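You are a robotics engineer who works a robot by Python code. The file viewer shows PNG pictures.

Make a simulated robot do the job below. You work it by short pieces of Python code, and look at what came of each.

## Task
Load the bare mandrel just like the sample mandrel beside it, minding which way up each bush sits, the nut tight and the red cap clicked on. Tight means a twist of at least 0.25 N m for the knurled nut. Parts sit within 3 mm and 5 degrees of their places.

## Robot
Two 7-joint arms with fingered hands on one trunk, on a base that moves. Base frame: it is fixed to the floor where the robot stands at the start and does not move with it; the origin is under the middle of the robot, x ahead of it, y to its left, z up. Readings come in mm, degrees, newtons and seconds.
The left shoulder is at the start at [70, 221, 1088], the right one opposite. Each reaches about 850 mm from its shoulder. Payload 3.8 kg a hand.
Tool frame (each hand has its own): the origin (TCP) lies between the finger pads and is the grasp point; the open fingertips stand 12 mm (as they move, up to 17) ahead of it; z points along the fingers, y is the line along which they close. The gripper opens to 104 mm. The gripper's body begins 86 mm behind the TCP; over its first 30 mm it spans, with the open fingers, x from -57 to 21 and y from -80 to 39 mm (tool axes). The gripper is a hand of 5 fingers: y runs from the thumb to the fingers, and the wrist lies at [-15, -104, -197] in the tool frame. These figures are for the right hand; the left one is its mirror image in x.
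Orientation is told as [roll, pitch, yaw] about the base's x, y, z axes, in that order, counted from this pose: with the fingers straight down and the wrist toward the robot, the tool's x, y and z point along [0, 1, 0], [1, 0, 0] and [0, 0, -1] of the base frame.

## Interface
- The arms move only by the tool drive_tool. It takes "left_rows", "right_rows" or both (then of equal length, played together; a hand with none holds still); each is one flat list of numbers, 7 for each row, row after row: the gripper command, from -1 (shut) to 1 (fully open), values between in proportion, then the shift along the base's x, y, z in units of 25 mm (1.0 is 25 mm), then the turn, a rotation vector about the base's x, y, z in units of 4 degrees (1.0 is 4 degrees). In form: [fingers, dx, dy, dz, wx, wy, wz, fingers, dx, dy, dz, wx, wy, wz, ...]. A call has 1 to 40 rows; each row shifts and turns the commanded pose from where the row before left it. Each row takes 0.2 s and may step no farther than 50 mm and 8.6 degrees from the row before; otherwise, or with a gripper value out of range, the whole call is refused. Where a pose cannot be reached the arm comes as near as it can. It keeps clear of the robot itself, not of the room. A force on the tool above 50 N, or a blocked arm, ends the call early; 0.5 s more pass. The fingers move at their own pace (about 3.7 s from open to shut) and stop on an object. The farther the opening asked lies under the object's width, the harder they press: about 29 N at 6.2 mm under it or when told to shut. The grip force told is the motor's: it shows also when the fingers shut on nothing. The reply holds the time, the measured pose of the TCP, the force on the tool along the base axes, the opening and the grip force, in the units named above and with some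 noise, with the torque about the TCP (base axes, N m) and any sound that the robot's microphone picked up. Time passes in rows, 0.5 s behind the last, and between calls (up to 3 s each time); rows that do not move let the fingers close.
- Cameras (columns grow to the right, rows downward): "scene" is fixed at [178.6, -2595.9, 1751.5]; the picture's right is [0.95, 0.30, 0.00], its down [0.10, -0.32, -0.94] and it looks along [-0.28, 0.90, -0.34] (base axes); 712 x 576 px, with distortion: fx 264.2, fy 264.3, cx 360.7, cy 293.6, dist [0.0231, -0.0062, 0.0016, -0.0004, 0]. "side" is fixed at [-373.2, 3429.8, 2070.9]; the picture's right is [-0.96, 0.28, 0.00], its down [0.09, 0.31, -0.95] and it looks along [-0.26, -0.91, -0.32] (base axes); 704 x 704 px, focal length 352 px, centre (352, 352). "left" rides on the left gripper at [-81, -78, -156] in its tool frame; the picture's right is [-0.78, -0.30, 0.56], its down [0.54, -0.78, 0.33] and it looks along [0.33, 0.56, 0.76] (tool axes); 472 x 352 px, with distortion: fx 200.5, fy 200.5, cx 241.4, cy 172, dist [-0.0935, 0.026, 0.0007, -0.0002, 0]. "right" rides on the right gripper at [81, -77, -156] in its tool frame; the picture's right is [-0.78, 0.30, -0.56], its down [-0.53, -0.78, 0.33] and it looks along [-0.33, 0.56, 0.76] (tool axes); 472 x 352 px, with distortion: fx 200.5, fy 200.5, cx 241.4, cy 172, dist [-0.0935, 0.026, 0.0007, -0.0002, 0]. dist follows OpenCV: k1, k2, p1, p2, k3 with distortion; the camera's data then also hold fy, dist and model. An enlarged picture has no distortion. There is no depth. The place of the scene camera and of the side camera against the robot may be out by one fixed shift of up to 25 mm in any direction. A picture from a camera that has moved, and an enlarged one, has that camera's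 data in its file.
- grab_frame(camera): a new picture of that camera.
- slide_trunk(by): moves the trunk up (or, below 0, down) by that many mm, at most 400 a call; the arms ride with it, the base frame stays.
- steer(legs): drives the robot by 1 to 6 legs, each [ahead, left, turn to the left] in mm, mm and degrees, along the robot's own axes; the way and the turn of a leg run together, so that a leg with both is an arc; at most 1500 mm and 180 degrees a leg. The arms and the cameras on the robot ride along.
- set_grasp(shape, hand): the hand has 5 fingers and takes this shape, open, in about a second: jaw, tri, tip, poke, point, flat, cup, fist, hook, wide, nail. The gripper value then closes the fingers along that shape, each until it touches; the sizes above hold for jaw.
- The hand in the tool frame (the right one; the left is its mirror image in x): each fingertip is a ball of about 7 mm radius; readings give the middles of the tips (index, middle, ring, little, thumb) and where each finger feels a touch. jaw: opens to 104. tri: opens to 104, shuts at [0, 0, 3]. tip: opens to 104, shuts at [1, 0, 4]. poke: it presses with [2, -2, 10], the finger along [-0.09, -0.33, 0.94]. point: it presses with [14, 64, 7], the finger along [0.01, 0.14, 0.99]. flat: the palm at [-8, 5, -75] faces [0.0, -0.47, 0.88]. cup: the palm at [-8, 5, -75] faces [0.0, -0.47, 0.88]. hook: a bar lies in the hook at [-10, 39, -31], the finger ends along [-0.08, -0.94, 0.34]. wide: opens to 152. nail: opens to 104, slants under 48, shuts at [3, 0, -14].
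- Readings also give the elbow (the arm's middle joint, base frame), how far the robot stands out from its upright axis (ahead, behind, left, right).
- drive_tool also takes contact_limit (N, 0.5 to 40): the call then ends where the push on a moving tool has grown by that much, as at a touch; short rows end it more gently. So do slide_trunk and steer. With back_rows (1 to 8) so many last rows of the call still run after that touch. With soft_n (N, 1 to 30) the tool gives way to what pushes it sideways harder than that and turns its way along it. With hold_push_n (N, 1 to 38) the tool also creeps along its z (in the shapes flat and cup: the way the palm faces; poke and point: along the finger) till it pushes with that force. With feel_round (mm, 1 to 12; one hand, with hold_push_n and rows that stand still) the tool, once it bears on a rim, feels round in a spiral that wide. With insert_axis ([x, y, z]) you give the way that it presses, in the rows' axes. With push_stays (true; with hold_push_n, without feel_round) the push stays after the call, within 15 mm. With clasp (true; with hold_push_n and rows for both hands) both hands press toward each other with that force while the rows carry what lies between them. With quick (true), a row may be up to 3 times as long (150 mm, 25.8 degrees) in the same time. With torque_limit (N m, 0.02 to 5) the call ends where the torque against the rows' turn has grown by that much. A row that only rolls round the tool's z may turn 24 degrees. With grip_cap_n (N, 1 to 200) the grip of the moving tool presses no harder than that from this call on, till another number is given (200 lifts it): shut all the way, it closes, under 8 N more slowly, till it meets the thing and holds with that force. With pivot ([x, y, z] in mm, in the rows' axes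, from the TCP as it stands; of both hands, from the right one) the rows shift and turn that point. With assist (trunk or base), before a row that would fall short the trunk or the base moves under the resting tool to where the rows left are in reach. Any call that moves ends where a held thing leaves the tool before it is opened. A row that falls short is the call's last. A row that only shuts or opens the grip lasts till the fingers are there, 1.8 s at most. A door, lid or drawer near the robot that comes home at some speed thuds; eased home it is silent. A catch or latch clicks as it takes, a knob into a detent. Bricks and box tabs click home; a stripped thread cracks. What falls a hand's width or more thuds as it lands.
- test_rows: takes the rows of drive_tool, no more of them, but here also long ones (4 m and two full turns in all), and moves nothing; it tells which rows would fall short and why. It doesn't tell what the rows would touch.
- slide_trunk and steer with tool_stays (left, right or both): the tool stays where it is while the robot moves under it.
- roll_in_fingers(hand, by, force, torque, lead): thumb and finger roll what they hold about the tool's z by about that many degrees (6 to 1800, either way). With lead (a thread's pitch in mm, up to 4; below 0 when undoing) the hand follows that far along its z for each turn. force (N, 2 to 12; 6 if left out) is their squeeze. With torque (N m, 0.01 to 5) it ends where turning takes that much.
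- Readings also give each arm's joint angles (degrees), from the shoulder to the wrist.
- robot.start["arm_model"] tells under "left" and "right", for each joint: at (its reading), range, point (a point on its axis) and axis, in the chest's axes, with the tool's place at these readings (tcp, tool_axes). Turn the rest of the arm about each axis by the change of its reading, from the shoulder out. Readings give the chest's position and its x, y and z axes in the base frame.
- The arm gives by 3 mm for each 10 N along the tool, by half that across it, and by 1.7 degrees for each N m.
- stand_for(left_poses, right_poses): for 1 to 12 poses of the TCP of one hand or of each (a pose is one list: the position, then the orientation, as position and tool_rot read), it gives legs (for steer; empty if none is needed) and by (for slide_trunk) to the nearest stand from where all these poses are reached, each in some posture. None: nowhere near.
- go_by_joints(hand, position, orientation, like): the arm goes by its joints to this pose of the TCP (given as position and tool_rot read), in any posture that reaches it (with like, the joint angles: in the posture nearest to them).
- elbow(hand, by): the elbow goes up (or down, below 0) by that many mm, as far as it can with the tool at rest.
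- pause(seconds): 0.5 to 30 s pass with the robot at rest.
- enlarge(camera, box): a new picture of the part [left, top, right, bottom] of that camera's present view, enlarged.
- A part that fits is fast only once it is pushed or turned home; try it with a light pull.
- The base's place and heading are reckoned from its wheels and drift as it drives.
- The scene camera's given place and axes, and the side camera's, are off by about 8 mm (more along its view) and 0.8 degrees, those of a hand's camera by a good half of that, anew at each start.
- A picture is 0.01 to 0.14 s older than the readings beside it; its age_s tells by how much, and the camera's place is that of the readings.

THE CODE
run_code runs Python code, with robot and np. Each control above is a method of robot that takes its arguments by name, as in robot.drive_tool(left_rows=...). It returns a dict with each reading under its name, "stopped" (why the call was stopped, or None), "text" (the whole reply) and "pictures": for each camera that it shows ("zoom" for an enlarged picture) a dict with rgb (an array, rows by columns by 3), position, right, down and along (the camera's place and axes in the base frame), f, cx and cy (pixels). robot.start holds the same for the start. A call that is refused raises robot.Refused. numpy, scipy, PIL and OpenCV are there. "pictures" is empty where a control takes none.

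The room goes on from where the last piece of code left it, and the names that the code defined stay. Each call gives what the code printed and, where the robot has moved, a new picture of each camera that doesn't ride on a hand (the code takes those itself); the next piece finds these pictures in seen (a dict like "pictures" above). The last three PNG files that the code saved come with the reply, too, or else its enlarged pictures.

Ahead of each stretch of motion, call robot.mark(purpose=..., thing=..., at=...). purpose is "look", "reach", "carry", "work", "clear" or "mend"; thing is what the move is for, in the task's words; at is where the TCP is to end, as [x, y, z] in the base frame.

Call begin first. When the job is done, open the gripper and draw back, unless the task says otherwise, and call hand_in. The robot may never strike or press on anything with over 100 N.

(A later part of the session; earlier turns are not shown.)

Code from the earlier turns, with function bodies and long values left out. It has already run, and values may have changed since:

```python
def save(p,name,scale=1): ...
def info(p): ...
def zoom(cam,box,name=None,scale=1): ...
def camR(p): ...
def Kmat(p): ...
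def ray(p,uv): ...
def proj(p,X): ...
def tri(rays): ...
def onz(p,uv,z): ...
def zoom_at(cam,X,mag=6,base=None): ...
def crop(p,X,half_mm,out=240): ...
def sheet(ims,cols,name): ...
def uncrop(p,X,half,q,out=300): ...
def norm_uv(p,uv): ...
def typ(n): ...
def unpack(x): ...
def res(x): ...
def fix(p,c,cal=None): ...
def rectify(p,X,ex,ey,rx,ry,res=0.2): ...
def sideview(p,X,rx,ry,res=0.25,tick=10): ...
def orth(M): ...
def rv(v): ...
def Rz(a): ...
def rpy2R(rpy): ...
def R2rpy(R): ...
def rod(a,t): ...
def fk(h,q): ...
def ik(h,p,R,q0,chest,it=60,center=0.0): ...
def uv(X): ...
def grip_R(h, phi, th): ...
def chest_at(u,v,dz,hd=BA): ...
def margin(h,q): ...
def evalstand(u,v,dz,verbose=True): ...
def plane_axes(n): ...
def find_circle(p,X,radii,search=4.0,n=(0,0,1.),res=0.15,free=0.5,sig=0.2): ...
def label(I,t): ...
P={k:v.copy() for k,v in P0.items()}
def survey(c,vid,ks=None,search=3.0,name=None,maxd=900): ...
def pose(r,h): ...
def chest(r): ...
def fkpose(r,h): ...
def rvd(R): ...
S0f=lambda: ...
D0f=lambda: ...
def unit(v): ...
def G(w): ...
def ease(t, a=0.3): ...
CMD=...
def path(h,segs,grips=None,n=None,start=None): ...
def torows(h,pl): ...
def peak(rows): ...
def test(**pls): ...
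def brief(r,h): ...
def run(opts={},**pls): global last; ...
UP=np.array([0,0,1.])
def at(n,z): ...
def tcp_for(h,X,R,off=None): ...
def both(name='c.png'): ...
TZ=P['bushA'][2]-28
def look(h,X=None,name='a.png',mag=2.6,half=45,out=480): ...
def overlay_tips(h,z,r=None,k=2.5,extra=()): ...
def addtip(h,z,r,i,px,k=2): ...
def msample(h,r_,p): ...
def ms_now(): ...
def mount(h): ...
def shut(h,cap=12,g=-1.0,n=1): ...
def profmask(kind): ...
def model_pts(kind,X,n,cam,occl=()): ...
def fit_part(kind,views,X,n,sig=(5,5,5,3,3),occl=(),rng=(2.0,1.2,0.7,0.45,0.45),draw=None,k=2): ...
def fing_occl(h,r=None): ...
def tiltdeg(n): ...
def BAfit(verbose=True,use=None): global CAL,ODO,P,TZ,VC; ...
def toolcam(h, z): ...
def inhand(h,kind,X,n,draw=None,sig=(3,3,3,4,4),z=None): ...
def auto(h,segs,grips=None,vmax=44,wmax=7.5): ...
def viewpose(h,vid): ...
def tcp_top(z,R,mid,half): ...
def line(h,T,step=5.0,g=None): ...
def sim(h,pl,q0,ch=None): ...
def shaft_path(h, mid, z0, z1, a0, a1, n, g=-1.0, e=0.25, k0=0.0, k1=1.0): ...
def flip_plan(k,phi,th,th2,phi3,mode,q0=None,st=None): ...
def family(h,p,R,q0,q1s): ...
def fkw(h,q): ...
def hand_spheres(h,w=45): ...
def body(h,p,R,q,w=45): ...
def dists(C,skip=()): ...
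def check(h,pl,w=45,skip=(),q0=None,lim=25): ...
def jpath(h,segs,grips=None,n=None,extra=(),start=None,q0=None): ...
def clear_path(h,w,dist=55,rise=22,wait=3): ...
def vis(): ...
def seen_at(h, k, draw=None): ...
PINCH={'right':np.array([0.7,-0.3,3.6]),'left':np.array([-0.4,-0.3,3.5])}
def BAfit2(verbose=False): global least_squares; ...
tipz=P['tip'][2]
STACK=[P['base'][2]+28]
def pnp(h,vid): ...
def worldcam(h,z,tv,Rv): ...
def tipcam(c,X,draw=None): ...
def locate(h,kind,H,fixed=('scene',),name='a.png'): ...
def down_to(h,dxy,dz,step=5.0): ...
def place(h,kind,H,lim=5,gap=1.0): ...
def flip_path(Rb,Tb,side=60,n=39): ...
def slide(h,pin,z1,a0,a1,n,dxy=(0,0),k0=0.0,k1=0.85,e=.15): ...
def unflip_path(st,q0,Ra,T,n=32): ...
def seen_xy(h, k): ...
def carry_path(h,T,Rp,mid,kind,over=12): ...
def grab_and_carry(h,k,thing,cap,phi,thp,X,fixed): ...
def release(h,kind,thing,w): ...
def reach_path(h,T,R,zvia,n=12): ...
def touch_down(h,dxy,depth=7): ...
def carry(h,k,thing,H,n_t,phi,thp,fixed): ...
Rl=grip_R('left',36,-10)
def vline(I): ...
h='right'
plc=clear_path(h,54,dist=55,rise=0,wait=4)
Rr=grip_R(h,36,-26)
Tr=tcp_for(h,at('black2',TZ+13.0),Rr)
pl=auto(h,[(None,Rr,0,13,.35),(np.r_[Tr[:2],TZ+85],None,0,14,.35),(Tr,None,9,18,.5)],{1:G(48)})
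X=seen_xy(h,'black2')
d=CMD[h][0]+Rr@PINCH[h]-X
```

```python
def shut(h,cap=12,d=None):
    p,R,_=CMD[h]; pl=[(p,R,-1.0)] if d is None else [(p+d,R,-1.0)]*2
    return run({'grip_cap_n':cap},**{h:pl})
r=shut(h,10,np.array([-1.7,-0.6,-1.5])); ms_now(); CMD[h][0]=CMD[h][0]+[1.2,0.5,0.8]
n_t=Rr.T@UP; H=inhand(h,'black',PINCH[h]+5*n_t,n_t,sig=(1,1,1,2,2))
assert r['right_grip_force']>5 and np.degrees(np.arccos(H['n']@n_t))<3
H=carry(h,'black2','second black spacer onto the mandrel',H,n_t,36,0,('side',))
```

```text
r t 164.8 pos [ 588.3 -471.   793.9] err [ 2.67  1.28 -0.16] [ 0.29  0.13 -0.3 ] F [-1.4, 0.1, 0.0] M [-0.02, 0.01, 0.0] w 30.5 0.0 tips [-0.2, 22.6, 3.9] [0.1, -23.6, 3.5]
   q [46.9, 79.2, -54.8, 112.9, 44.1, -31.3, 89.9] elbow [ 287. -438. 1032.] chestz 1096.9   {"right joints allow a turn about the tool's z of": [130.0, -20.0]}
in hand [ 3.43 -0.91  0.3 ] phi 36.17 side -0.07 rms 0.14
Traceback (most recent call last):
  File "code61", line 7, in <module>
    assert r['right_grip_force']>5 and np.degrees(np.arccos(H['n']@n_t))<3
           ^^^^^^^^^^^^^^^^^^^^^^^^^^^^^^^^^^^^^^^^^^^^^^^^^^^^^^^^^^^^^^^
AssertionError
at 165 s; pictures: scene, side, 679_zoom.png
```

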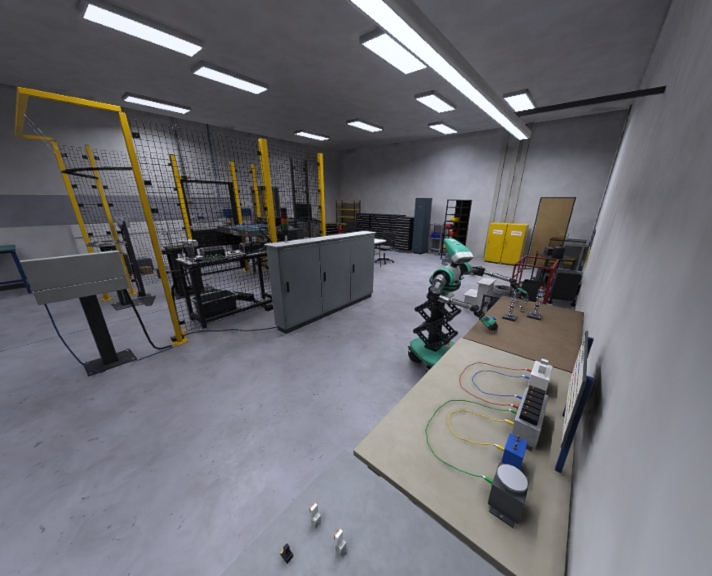

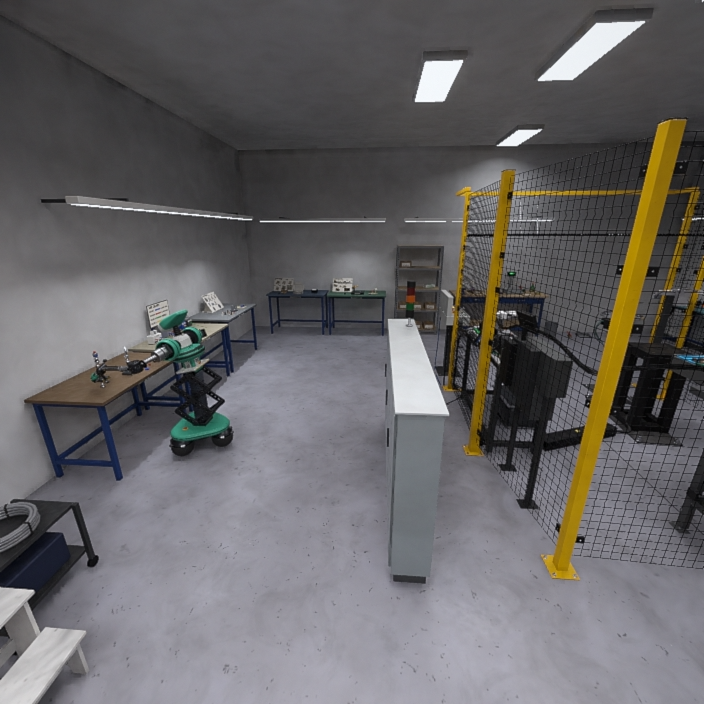

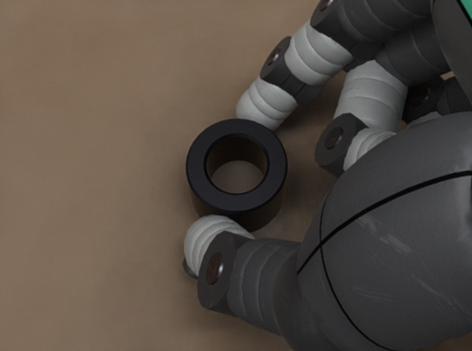

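```python
r=shut(h,10); ms_now()
H=inhand(h,'black',H['X'],n_t,sig=(1,1,1,2,2))
assert r['right_grip_force']>5 and np.degrees(np.arccos(H['n']@n_t))<3
H=carry(h,'black2','second black spacer onto the mandrel',H,n_t,36,0,('side',))
vline(sideview(tipcam('side',P['tip']),P['tip'],(-35,35),(1025,1100),0.15)).save('c.png')
```

```text
r t 165.6 pos [ 588.3 -471.   793.8] err [ 1.47  0.78 -1.06] [ 0.29  0.13 -0.3 ] F [-0.4, -0.2, 0.4] M [-0.01, -0.01, -0.03] w 22.9 10.1 tips [0.5, 16.4, 3.9] [0.1, -20.2, 3.5]
   q [46.9, 79.2, -54.9, 112.9, 44.0, -31.3, 89.9] elbow [ 287. -438. 1032.] chestz 1096.9   {'left_mean force': [0.06, -0.08, 0.1], 'right_mean force': [0.07, -0.36, -0.08], 'right_touch': [[1.0, 11.7, 3.9], None, None, None, [0.3, -14.1, 2.0]], "right joints allow a turn about the tool's z of": [130.0, -20.0]}
in hand [ 3.02 -1.36  0.18] phi 36.63 side -0.58 rms 0.15
side start 1.0 nearest to shaft while low 102
right 21 rows; ik err 0.0 margin 25 qstep 7 min|q6| 31 end [ 92.  27. -54.  93.  64. -75.  69.] {'bench': (5.9, 'thumb', 1), 'shaft': (15.8, 'thumb', 21), 'other': (304.1, 'thumb', 20)}
r t 170.1 pos [ 748.8 -197.8 1076. ] err [-0.65 -0.8   0.16] [ 0.26  0.11 -0.2 ] F [0.0, -0.7, -0.5] M [0.03, 0.01, -0.01] w 21.9 9.6 tips [0.0, 17.5, 3.5] [0.6, -18.8, 3.8]
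   q [93.1, 27.7, -55.2, 93.4, 65.2, -73.8, 70.5] elbow [ 496. -269. 1062.] chestz 1096.7   {'right_touch': [[0.8, 12.2, 3.0], None, None, None, [0.9, -13.8, 1.7]], "right joints allow a turn about the tool's z of": [100.0, -120.0]}
tool by vision - cmd [-0.51 -1.34  0.24] [ 0.23  0.01 -0.17] 9
   side tip shift [1.05 0.03 0.92]
centre - tip [-0.69 -0.88 18.74] tilt [1.96 0.08] rms 0.40 in tool [ 4.5  -1.42 -1.2 ]
   side tip shift [0.94 0.07 0.62]
at 170 s; pictures: scene, side, a.png, c.png
```

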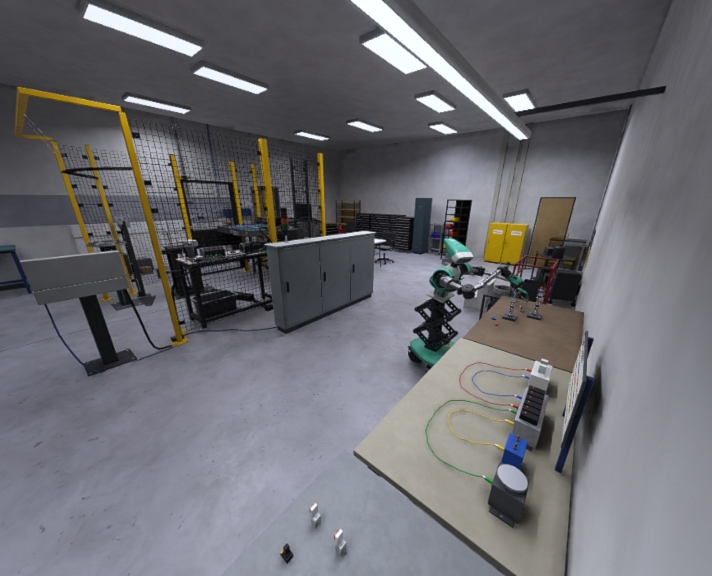

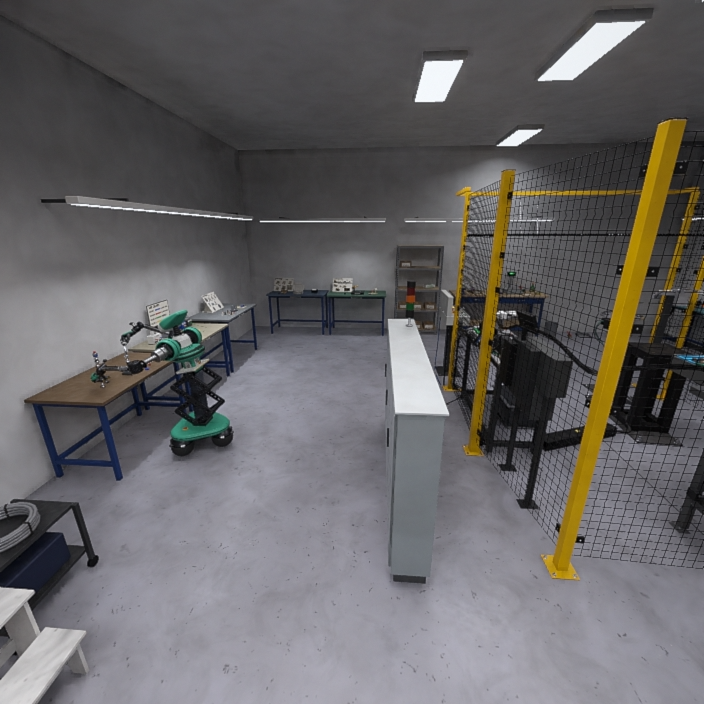

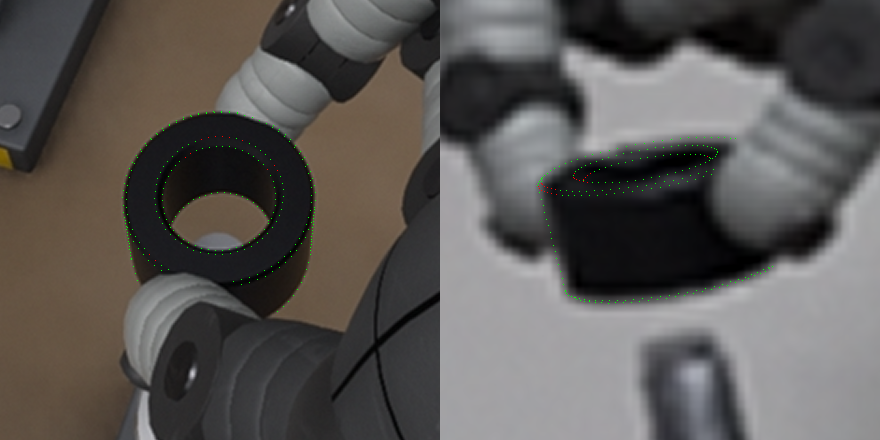

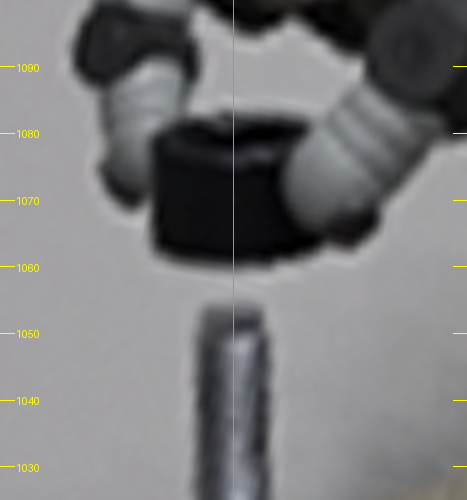

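```python
H['off'][:2]=[-0.9,-0.9]; H['off'][2]-=0.7
r=place('right','black',H,5,gap=1.2); assert not r['stopped'] and np.linalg.norm(r['right_wrist_force'])<6
look('right',mag=3,half=45,name='b.png')
release('right','black','second black spacer',58)
CMD['right'][0]=CMD['right'][0]+[-0.3,-0.6,0]
Rr=grip_R('right',36,10); Tr=tcp_for('right',at('blue',TZ+50),Rr); p0=CMD['right'][0]
plr=auto('right',[(np.r_[Tr[:2],900],Rr,0,9,.45),(Tr,None,4,11,.5)]); check('right',plr,58,lim=40)
X=seen_xy('left','bushA'); assert np.linalg.norm((X-P['bushA'])[:2])<2.5
Tl=tcp_for('left',np.r_[X[:2],TZ+22],Rl); n=len(plr); pll=path('left',[(Tl,None,n-6,n,.5)]); check('left',pll,54)
robot.mark(purpose='reach',thing='fifth bush (left hand); the right hand goes on to the blue washer',at=Tl.tolist())
r=run(left=pll,right=plr); ms_now()
X=seen_xy('left','bushA'); d=CMD['left'][0]+Rl@PINCH['left']-X; print('pinch - axis',d); both()
```

```text
r t 172.9 pos [ 749.8 -197.7 1021.5] err [-0.55 -1.6   0.2 ] [ 0.26  0.11 -0.2 ] F [-0.3, 0.1, 0.1] M [0.02, -0.01, 0.03] w 21.4 9.5 tips [0.0, 17.5, 3.5] [0.3, -20.9, 3.2]
   q [86.8, 29.6, -57.1, 96.9, 60.9, -69.3, 71.6] elbow [ 487. -280. 1035.] chestz 1096.7   {'right_touch': [[1.1, 11.9, 3.7], None, None, None, [0.3, -13.9, 3.0]], "right joints allow a turn about the tool's z of": [110.0, -130.0]}
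r t 174.5 pos [ 750.2 -197.2  978.3] err [-0.15 -1.1  -0.44] [ 0.26  0.11 -0.2 ] F [-0.7, 0.0, 1.0] M [0.0, 0.03, -0.01] w 21.3 10.2 tips [0.0, 17.5, 3.5] [0.2, -19.6, 3.2]
   q [82.8, 31.2, -59.5, 98.3, 57.9, -64.7, 72.2] elbow [ 484. -286. 1016.] chestz 1096.8   {'right_touch': [[0.7, 12.5, 4.1], None, None, None, [0.6, -13.9, 2.6]], "right joints allow a turn about the tool's z of": [110.0, -130.0]}
right 8 rows; ik err 0.0 margin 44 qstep 3 min|q6| 65 end [ 83.  38. -56. 100.  65. -66.  66.] {'shaft': (10.7, 'curl', 3), 'stack': (6.6, 'thumb', 1), 'other': (304.0, 'thumb', 1)}
r t 177.7 pos [ 731.5 -248.4 1001.2] err [ 1.22 -1.09  0.46] [ 0.22  0.02 -0.2 ] F [-0.3, -0.2, -0.6] M [-0.01, -0.01, -0.05] w 58.5 0.0 tips [-0.3, 35.8, 3.7] [-0.2, -37.4, 2.8]
   q [82.6, 38.2, -55.0, 100.3, 64.6, -66.1, 66.5] elbow [ 463. -322. 1023.] chestz 1096.8   {"right joints allow a turn about the tool's z of": [120.0, -130.0]}
right 11 rows; ik err 0.0 margin 25 qstep 5 min|q6| 43 end [ 57.  60. -58. 118.  65. -43.  54.] {'stack': (38.2, 'index', 3), 'blue': (33.9, 'thumb', 11), 'other': (356.8, 'thumb', 1)}
in hand [21.77  0.65 34.24] phi 35.98 side 0.10 rms 0.19
   bushA offset [ 0.91 -0.32 -0.5 ]
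   on plane [ 0.57 -0.14  0.5 ]
left 11 rows; ik err 0.0 margin 60 qstep 1 min|q6| 33 end [ 66.  69. -66.  81. 104. -33.  19.] {'bench': (14.7, 'thumb', 11), 'bushA': (5.6, 'thumb', 10), 'other': (355.1, 'cam', 9)}
l t 180.2 pos [892.5  89.6 804.9] err [-1.03 -0.28  0.24] [ 0.18 -0.14 -0.4 ] F [0.6, 0.7, -0.3] M [0.01, 0.0, 0.02] w 54.2 0.1 tips [0.4, 33.9, 4.2] [0.1, -35.3, 2.0]
   q [65.8, 69.2, -64.8, 81.0, 103.4, -33.2, 18.2] elbow [ 353.  548. 1021.] chestz 1097.6   {"left joints allow a turn about the tool's z of": [70.0, -120.0], "right joints allow a turn about the tool's z of": [140.0, -190.0]}
r t 180.2 pos [ 615.5 -257.1  832.7] err [-0.47  0.57  0.14] [ 0.22  0.06 -0.5 ] F [0.3, -0.6, 0.4] M [0.0, 0.03, 0.0] w 58.5 0.0 tips [-0.3, 35.8, 3.7] [-0.2, -37.4, 2.8]
   q [56.6, 59.7, -57.5, 117.9, 64.5, -42.6, 54.6] elbow [ 358. -393.  981.] chestz 1097.6   {"left joints allow a turn about the tool's z of": [70.0, -120.0], "right joints allow a turn about the tool's z of": [140.0, -190.0]}
in hand [-3.34  1.13 -0.55] phi 35.97 side 0.12 rms 0.16
   bushA offset [ 1.98 -0.41 -0.6 ]
   on plane [ 1.52 -0.16  0.5 ]
pinch - axis [-0.95  0.03 -6.1 ]
at 180 s; pictures: scene, side, b.png, c.png
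```

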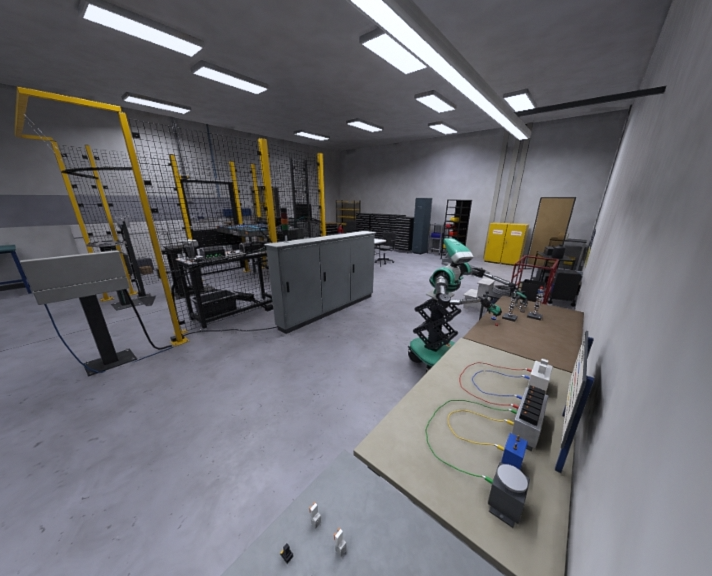

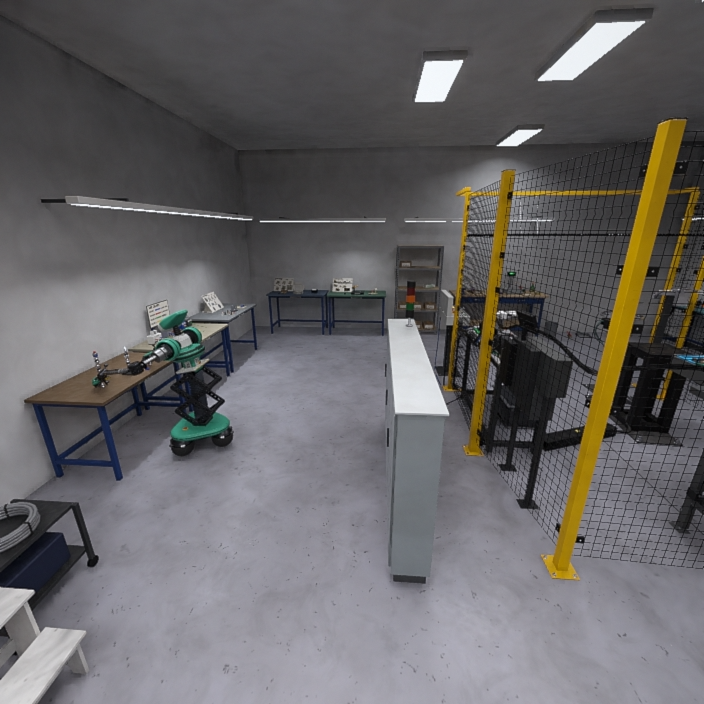

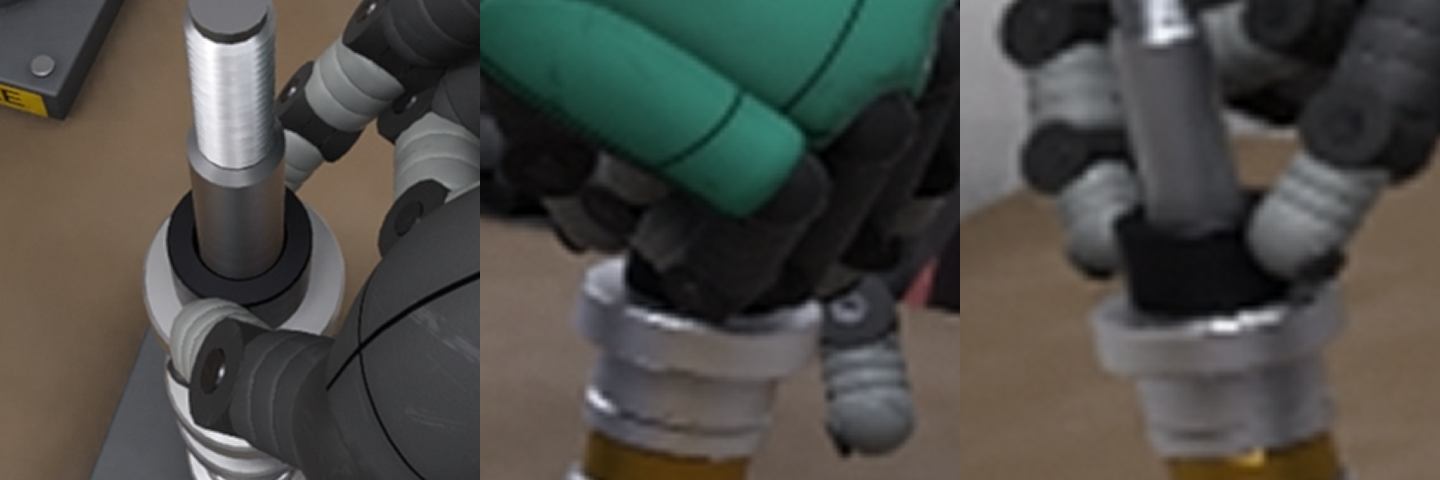

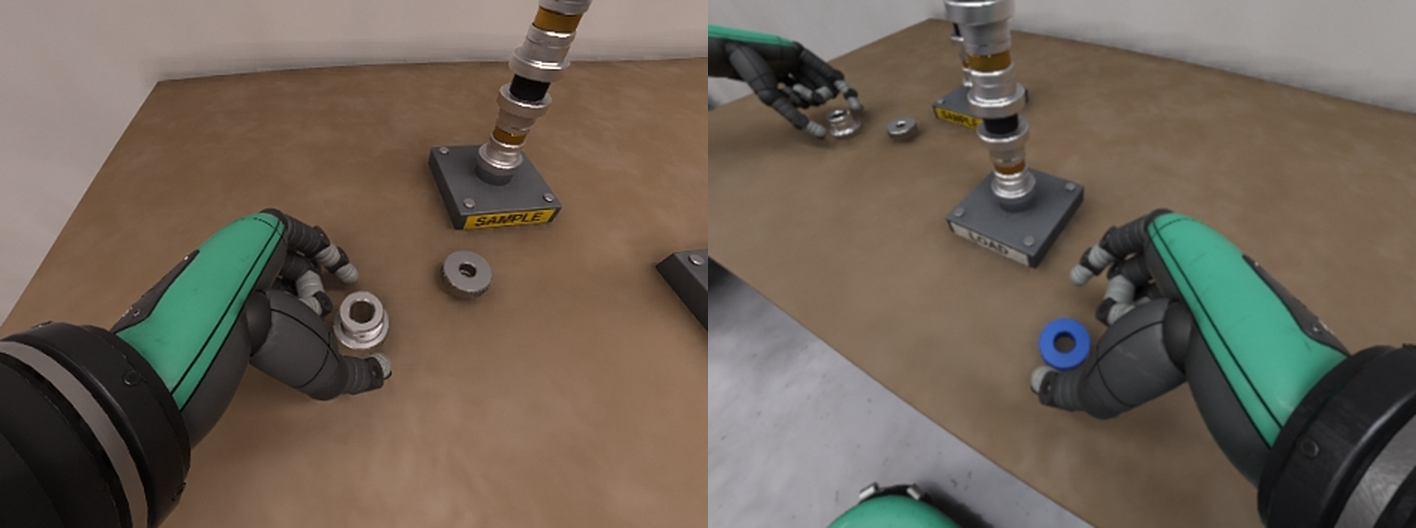

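```python
bl=fix(robot.grab_frame(camera='left')['pictures']['left'],'left'); br=fix(robot.grab_frame(camera='right')['pictures']['right'],'right')
zn=fix(zoom_at('left',P['nut']-[0,0,5],6,bl),'left'); zn2=fix(zoom_at('right',P['nut']-[0,0,5],6,br),'right')
sheet([crop(zn,P['nut']-[0,0,5],26,600),crop(zn2,P['nut']-[0,0,5],30,600)],2,'b.png')
H=grab_and_carry('left','bushA','fifth bush, flange down, onto the mandrel',12,36,5,X,('scene',))
```

```text
l t 182.3 pos [892.5  89.6 804.4] err [-1.03 -0.28 -0.26] [ 0.27 -0.16 -0.4 ] F [-0.2, 0.1, 0.2] M [0.03, 0.01, -0.01] w 25.6 8.0 tips [-0.2, 17.8, 4.4] [0.0, -21.0, 2.9]
   q [65.8, 69.1, -64.9, 81.0, 103.4, -33.1, 18.3] elbow [ 353.  548. 1021.] chestz 1097.6   {'left_mean force': [-0.11, -0.17, -0.1], 'left_touch': [[1.0, 12.6, 3.4], None, None, None, [-1.3, -15.8, 2.7]], 'right_mean force': [-0.07, 0.03, 0.06], "left joints allow a turn about the tool's z of": [70.0, -120.0]}
in hand [-3.   -0.98 -1.11] phi 36.06 side 0.84 rms 0.15
side start 1.0 nearest to shaft while low 99
left 20 rows; ik err 0.0 margin 47 qstep 5 min|q6| 33 end [100.  40. -64.  94.  81. -66.  62.] {'bench': (15.8, 'thumb', 1), 'other': (198.9, 'thumb', 20)}
l t 186.7 pos [ 750.4 -192.4 1086.6] err [-0.38  0.58  0.8 ] [ 0.22 -0.22  0.  ] F [0.2, -0.2, -0.6] M [0.0, 0.01, 0.03] w 24.5 12.5 tips [-0.2, 17.8, 4.4] [0.0, -21.0, 2.9]
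   q [100.6, 40.5, -63.8, 94.3, 80.9, -66.5, 61.8] elbow [ 479.  453. 1096.] chestz 1098.1   {'left_touch': [[1.7, 13.3, 2.7], None, None, None, [-0.9, -15.7, 2.9]], "left joints allow a turn about the tool's z of": [120.0, -100.0]}
tool by vision - cmd [-0.5  -0.9  -0.97] [ 0.3  -0.26  0.06] 3
   scene tip shift [ 0.89 -0.12  0.44]
centre - tip [-1.33 -0.42 22.62] tilt [ 0.84 -0.02] rms 0.39 in tool [-3.86 -1.73 -2.48]
at 187 s; pictures: scene, side, b.png, a.png
```

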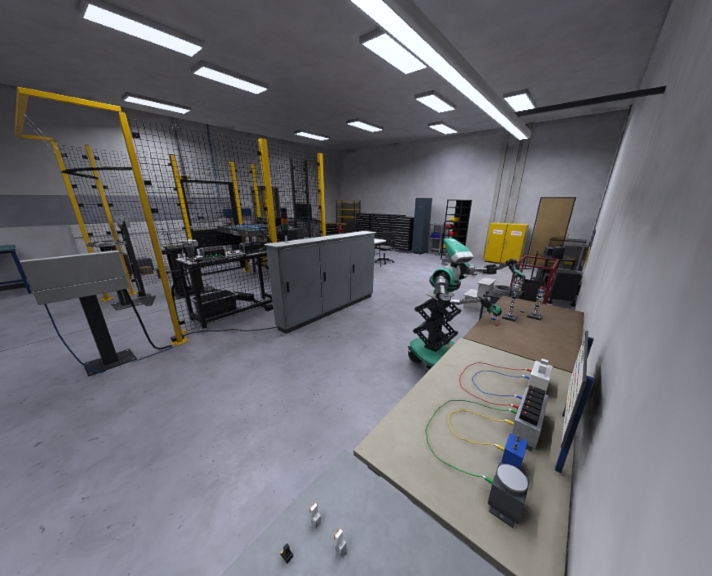

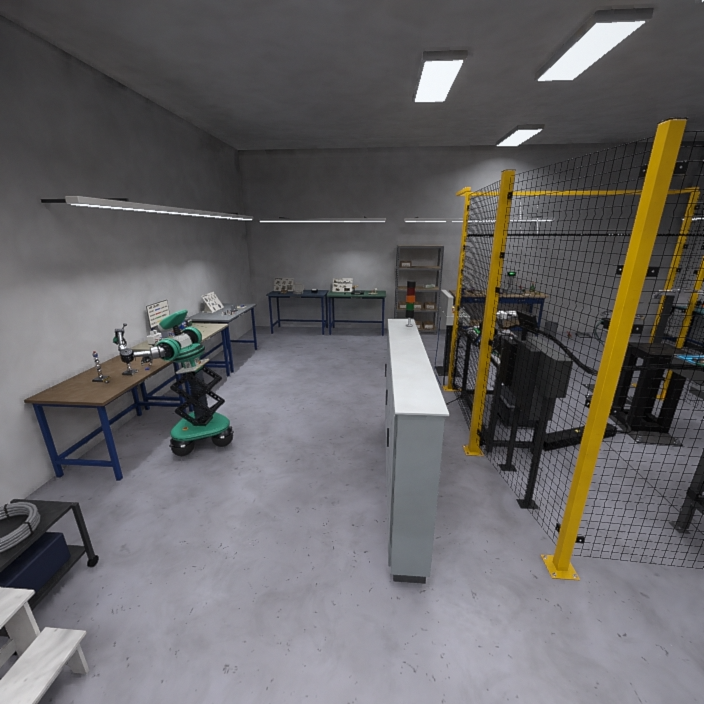

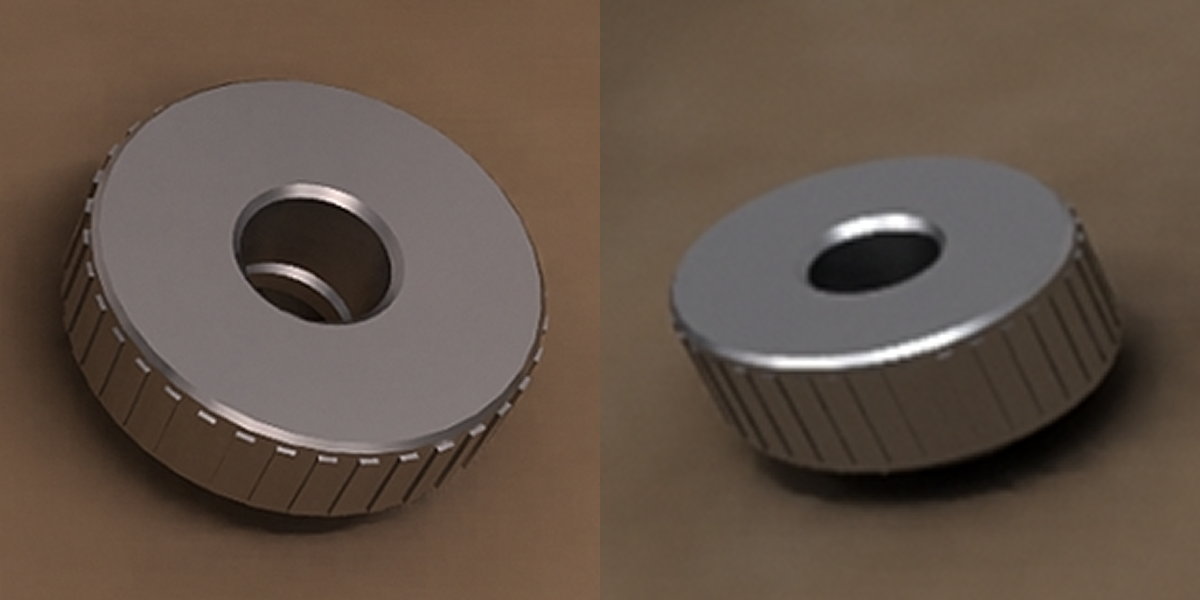

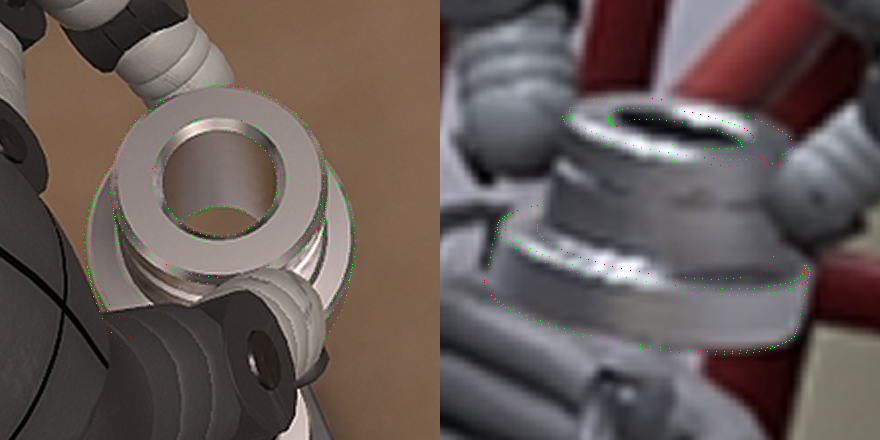

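```python
zb=tipz+H['off'][2]-14
r=run({'contact_limit':6},left=down_to('left',np.array([0.6,0.2]),STACK[-1]+1.0-zb)); assert not r['stopped'] and np.linalg.norm(r['left_wrist_force'])<6
look('left',mag=3,half=45,name='b.png')
release('left','bush','fifth bush',58)
for th in(-20,0,20):
    Rl=grip_R('left',0,th); Tl=tcp_for('left',at('nut',TZ+11),Rl)
    pll=auto('left',[(np.r_[Tl[:2],900],Rl,0,12,.4),(Tl,None,7,16,.5)]); check('left',pll,58,lim=40)
```

```text
l t 190.6 pos [ 751.7 -192.3 1006.6] err [0.32 0.48 0.18] [ 0.27 -0.36  0.  ] F [0.2, -1.8, -1.1] M [0.0, -0.02, 0.04] w 25.4 12.2 tips [-0.2, 17.8, 4.4] [0.0, -21.0, 2.9]
   q [93.3, 44.1, -67.7, 99.2, 75.8, -58.2, 63.0] elbow [ 467.  470. 1066.] chestz 1096.8   {'left_touch': [[1.1, 14.1, 2.2], None, None, None, [-0.9, -16.6, 3.0]], "left joints allow a turn about the tool's z of": [120.0, -120.0]}
left 8 rows; ik err 0.0 margin 45 qstep 3 min|q6| 58 end [ 94.  50. -65.  98.  83. -60.  55.] {'shaft': (11.4, 'curl', 3), 'stack': (7.1, 'thumb', 3), 'other': (159.1, 'thumb', 3)}
l t 193.7 pos [ 775.5 -144.  1028.8] err [-0.33 -0.49  0.38] [ 0.18 -0.31  0.  ] F [0.6, 0.4, 1.0] M [-0.01, 0.04, 0.03] w 58.3 0.0 tips [0.1, 34.8, 4.2] [0.0, -36.3, 2.6]
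   q [93.2, 49.7, -63.7, 97.8, 82.8, -60.4, 54.8] elbow [ 451.  489. 1068.] chestz 1096.8   {"left joints allow a turn about the tool's z of": [120.0, -120.0]}
left 16 rows; ik err 0.0 margin 40 qstep 4 min|q6| 60 end [ 87.  48. -84.  85.  46. -67.  68.] {'bench': (3.5, 'index', 16), 'plate_scap': (7.3, 'index', 16), 'sample': (36.1, 'index', 8), 'nut': (8.7, 'thumb', 15), 'other': (217.3, 'thumb', 1)}
left 16 rows; ik err 0.0 margin 46 qstep 3 min|q6| 55 end [ 84.  51. -80.  85.  55. -55.  43.] {'bench': (3.5, 'index', 16), 'plate_scap': (-4.0, 'index', 16), 'sample': (31.3, 'index', 8), 'nut': (8.7, 'thumb', 15), 'other': (217.4, 'thumb', 1)}
left 16 rows; ik err 0.0 margin 46 qstep 6 min|q6| 49 end [ 81.  52. -76.  80.  71. -49.  11.] {'bench': (3.5, 'index', 16), 'plate_scap': (-1.3, 'index', 16), 'sample': (29.4, 'index', 9), 'nut': (8.7, 'thumb', 15), 'other': (217.4, 'thumb', 1)}
at 194 s; pictures: scene, side, b.png
```

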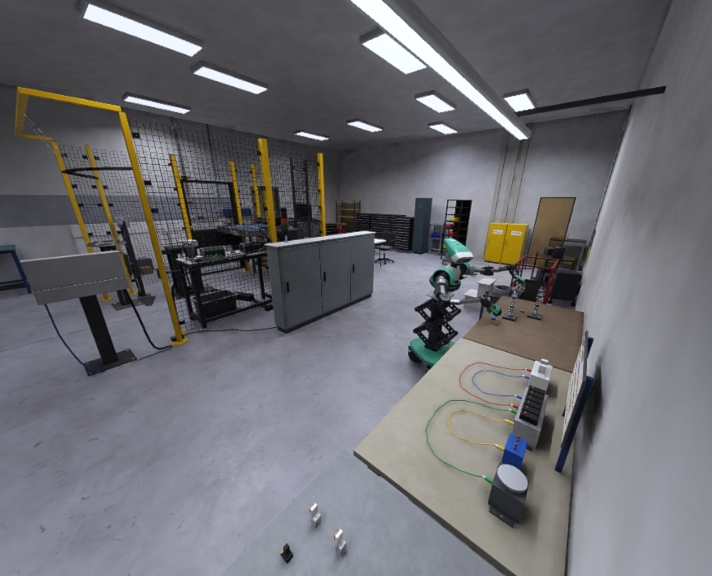

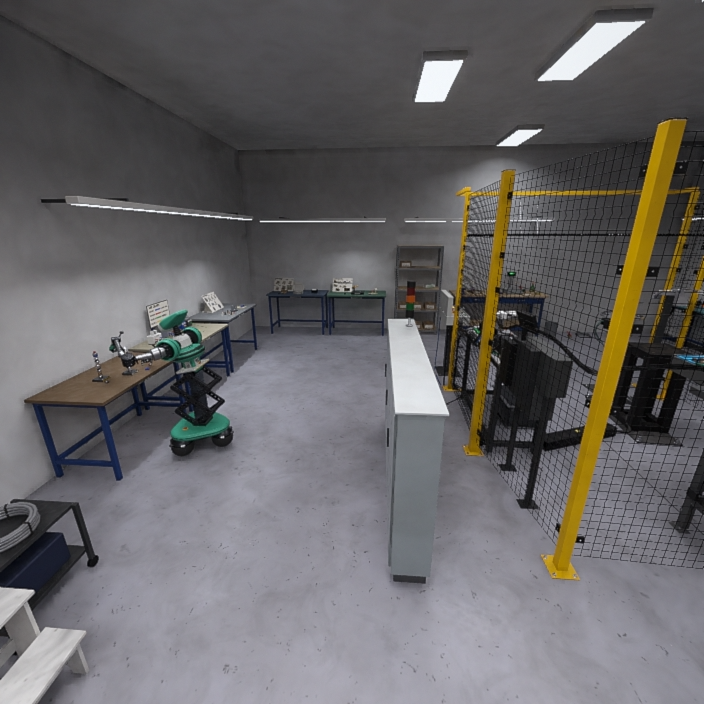

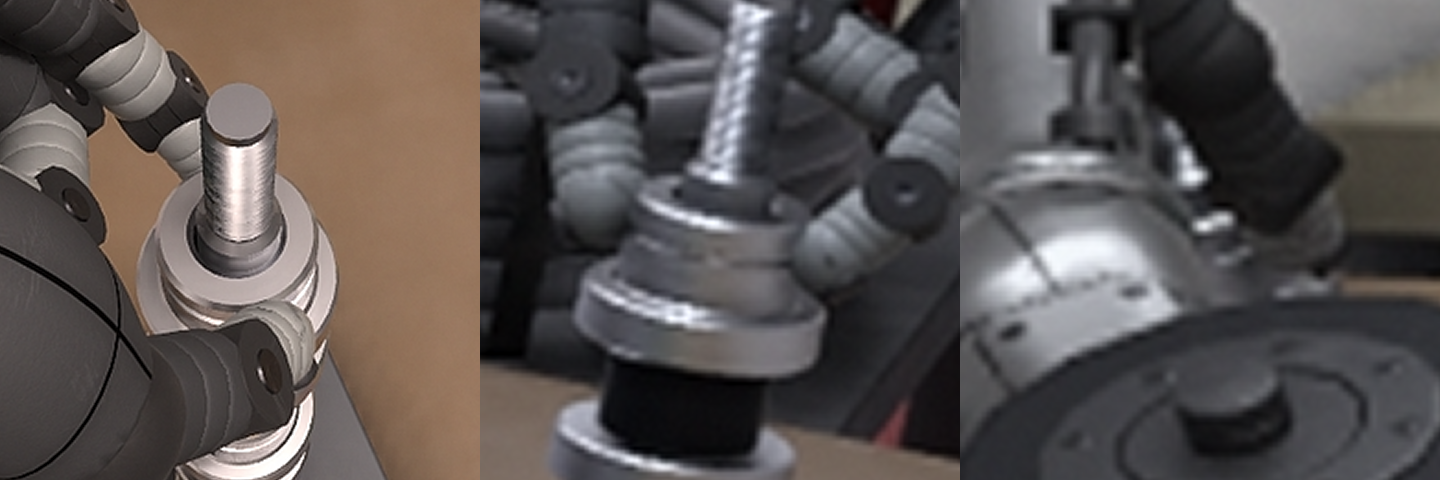

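```python
Rl=grip_R('left',0,-35); Tl=tcp_for('left',at('nut',TZ+50),Rl)
pll=auto('left',[(np.r_[Tl[:2],920],Rl,0,13,.35),(Tl,None,7,15,.5)]); Q=check('left',pll,58,lim=45)
check('left',path('left',[(Tl-[0,0,39],None,0,4)],start=pll[-1]),58,q0=Q[-1],lim=40)
X=seen_xy('right','blue'); assert np.linalg.norm((X-P['blue'])[:2])<2.5
Tr=tcp_for('right',np.r_[X[:2],TZ+13],Rr); n=len(pll); plr=path('right',[(Tr,None,n-6,n,.5)]); check('right',plr,58,lim=40)
robot.mark(purpose='reach',thing='blue washer (right hand); the left hand goes on to the knurled nut',at=(Tr-[0,0,3]).tolist())
r=run(left=pll,right=plr); ms_now()
X=seen_xy('right','blue'); d=CMD['right'][0]+Rr@PINCH['right']-X; print('pinch - axis',d); assert np.linalg.norm(d[:2])<3
r=touch_down('right',-d)
X=seen_xy('right','blue'); print('pinch - axis',CMD['right'][0]+Rr@PINCH['right']-X)
zs=look('right',mag=2.4,half=50)
```

```text
left 15 rows; ik err 0.0 margin 32 qstep 4 min|q6| 60 end [ 92.  44. -85.  85.  46. -80.  81.] {'bench': (42.5, 'index', 15), 'plate_scap': (30.2, 'index', 15), 'stack': (41.3, 'thumb', 1), 'sample': (40.7, 'index', 8), 'nut': (30.7, 'index', 15), 'other': (217.3, 'thumb', 1)}
left 4 rows; ik err 0.0 margin 36 qstep 1 min|q6| 76 end [ 89.  43. -87.  83.  44. -76.  83.] {'bench': (3.5, 'index', 4), 'plate_scap': (18.7, 'index', 4), 'nut': (8.7, 'thumb', 3), 'other': (230.0, 'cam', 4)}
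in hand [-21.91  -0.2   33.77] phi 36.02 side -0.01 rms 0.20
   blue offset [-0.01 -0.57  0.06]
   on plane [-0.16 -0.59  0.5 ]
right 15 rows; ik err 0.0 margin 26 qstep 1 min|q6| 38 end [ 55.  59. -61. 115.  62. -38.  53.] {'bench': (5.6, 'thumb', 15), 'cap': (32.9, 'curl', 15), 'blue': (9.3, 'thumb', 15), 'other': (217.6, 'index', 9)}
l t 197.1 pos [888.3  -3.  834.3] err [ 0.22 -0.28  0.74] [ 0.29  0.07 -0.4 ] F [0.0, -0.4, 0.9] M [-0.01, 0.04, 0.01] w 58.3 0.0 tips [0.1, 34.8, 4.2] [0.0, -36.3, 2.6]
   q [93.1, 44.1, -86.2, 84.4, 47.2, -79.3, 80.4] elbow [ 470.  466. 1051.] chestz 1096.3   {"left joints allow a turn about the tool's z of": [120.0, -70.0], "right joints allow a turn about the tool's z of": [140.0, -10.0]}
r t 197.1 pos [ 615.4 -257.8  794.6] err [-0.41  0.47 -0.96] [ 0.22  0.06 -0.5 ] F [-0.2, -0.2, 0.3] M [0.0, 0.0, -0.01] w 58.5 0.1 tips [-0.3, 35.8, 3.7] [-0.2, -37.4, 2.8]
   q [54.6, 59.1, -60.8, 115.5, 61.6, -38.0, 54.0] elbow [ 354. -391.  972.] chestz 1096.3   {"left joints allow a turn about the tool's z of": [120.0, -70.0], "right joints allow a turn about the tool's z of": [140.0, -10.0]}
in hand [0.86 0.55 3.69] phi 36.01 side -0.01 rms 0.15
   blue offset [ 0.71 -0.58  0.79]
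   on plane [ 0.83 -0.56  0.5 ]
pinch - axis [-1.   -0.03  0.26]
r t 198.7 pos [ 616.2 -258.6  791.4] err [-0.61 -0.36  2.84] [ 0.24  0.16 -0.5 ] F [0.5, 0.1, 1.3] M [0.01, 0.04, -0.02] w 58.5 0.0 tips [-0.3, 35.8, 3.7] [-0.2, -37.4, 2.8]
   q [54.5, 58.8, -60.8, 114.9, 61.7, -37.9, 53.6] elbow [ 353. -392.  971.] chestz 1096.3 STOP stopped in row 5 (right hand): the force on the tool changed by as much as was asked; the commanded pose now lies on the row's line, as far along as the tool got {'right_touch': [[-4.5, 38.0, 10.8], None, None, None, [-5.3, -40.2, 11.3]], "right joints allow a turn about the tool's z of": [140.0, -10.0], 'stopped in row 5 (right hand)': "the force on the tool changed by as much as was asked; the commanded pose now lies on the row's line, as far along as the tool got"}
in hand [ 2.41 -0.59  1.81] phi 36.02 side -0.00 rms 0.15
   blue offset [ 0.61 -0.18 -0.95]
   on plane [-0.02 -0.29  0.5 ]
pinch - axis [ 0.85 -0.28 -3.9 ]
at 199 s; pictures: scene, side, a.png
```

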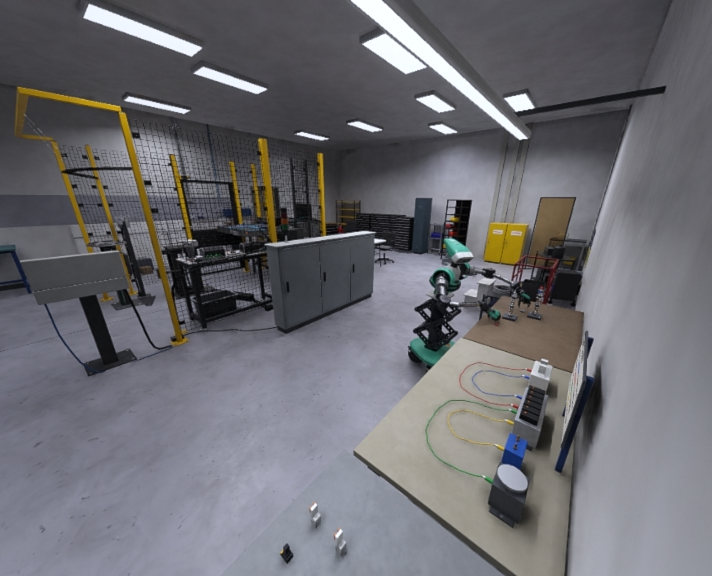

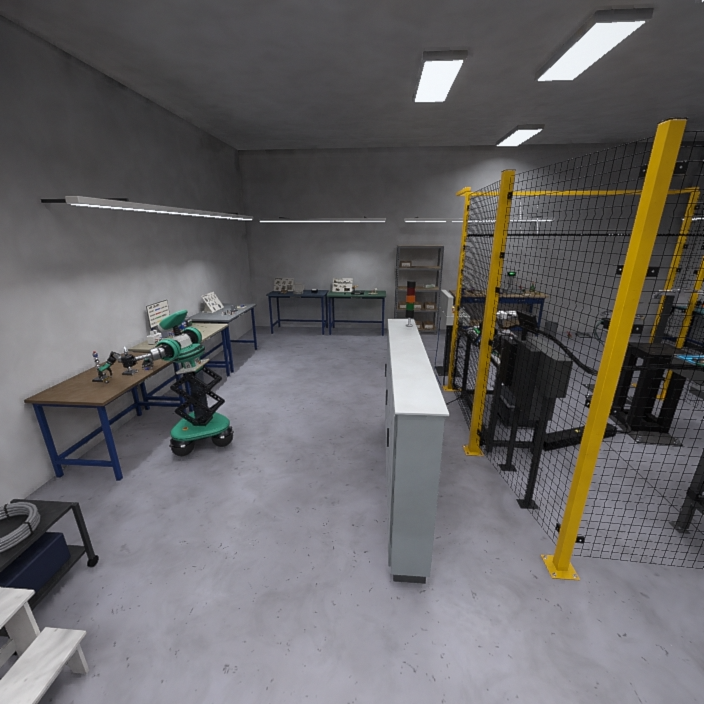

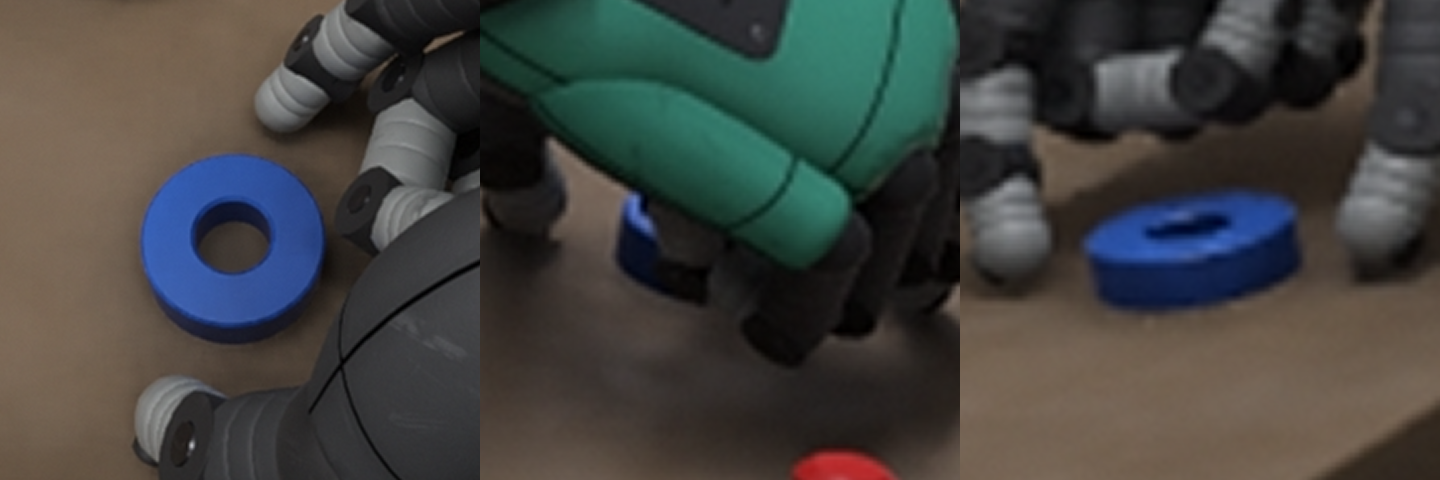

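```python
h='right'; r=shut(h,10); ms_now(); n_t=Rr.T@UP
H=inhand(h,'blue',np.array([2.4,-.6,1.8]),n_t,sig=(1,1,1,2,2))
assert r['right_grip_force']>3 and np.degrees(np.arccos(H['n']@n_t))<3
H=carry(h,'blue','blue washer onto the mandrel',H,n_t,36,10,('side',))
vline(sideview(tipcam('side',P['tip']),P['tip'],(-35,35),(1025,1100),0.15)).save('c.png')
```

```text
r t 200.6 pos [ 616.3 -257.5  793.1] err [-0.51  0.74  1.7 ] [ 0.24  0.16 -0.5 ] F [0.0, 0.4, 1.2] M [0.0, -0.01, -0.01] w 31.0 4.5 tips [-0.6, 20.8, 4.1] [0.3, -25.5, 3.0]
   q [54.5, 58.8, -60.8, 115.0, 61.5, -38.0, 53.7] elbow [ 353. -392.  971.] chestz 1096.3   {'left_mean force': [-0.14, -0.02, -0.06], 'right_mean force': [0.15, 0.07, 1.68], 'right_touch': [[-0.5, 16.6, 5.2], None, None, None, [0.1, -22.1, 3.7]], "right joints allow a turn about the tool's z of": [140.0, -10.0]}
in hand [ 1.42 -2.77  1.69] phi 35.92 side 0.19 rms 0.17
side start 2.5 nearest to shaft while low 58
right 17 rows; ik err 0.1 margin 25 qstep 6 min|q6| 38 end [ 94.  27. -55.  87.  75. -70.  56.] {'bench': (3.4, 'thumb', 1), 'shaft': (12.6, 'thumb', 17), 'other': (94.8, 'index', 17)}
r t 204.1 pos [ 750.4 -196.6 1074.4] err [-1.    0.18  1.4 ] [ 0.24  0.16 -0.5 ] F [0.8, -0.5, -0.5] M [-0.01, 0.01, -0.02] w 31.5 10.1 tips [-0.6, 20.8, 4.1] [-0.2, -25.4, 3.5]
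   q [93.8, 27.2, -55.3, 87.7, 74.5, -70.7, 57.0] elbow [ 502. -272. 1063.] chestz 1095.1   {'right_touch': [[0.7, 15.5, 3.8], None, None, None, [1.1, -20.7, 2.6]], "right joints allow a turn about the tool's z of": [100.0, -100.0]}
tool by vision - cmd [-0.19  0.42  0.76] [ 0.34  0.11 -0.39] 5
   side tip shift [0.93 0.11 0.48]
centre - tip [-0.39  0.23 15.86] tilt [0.28 0.05] rms 0.32 in tool [ 1.86 -2.91  0.67]
   side tip shift [0.91 0.11 0.49]
at 204 s; pictures: scene, side, a.png, c.png
```

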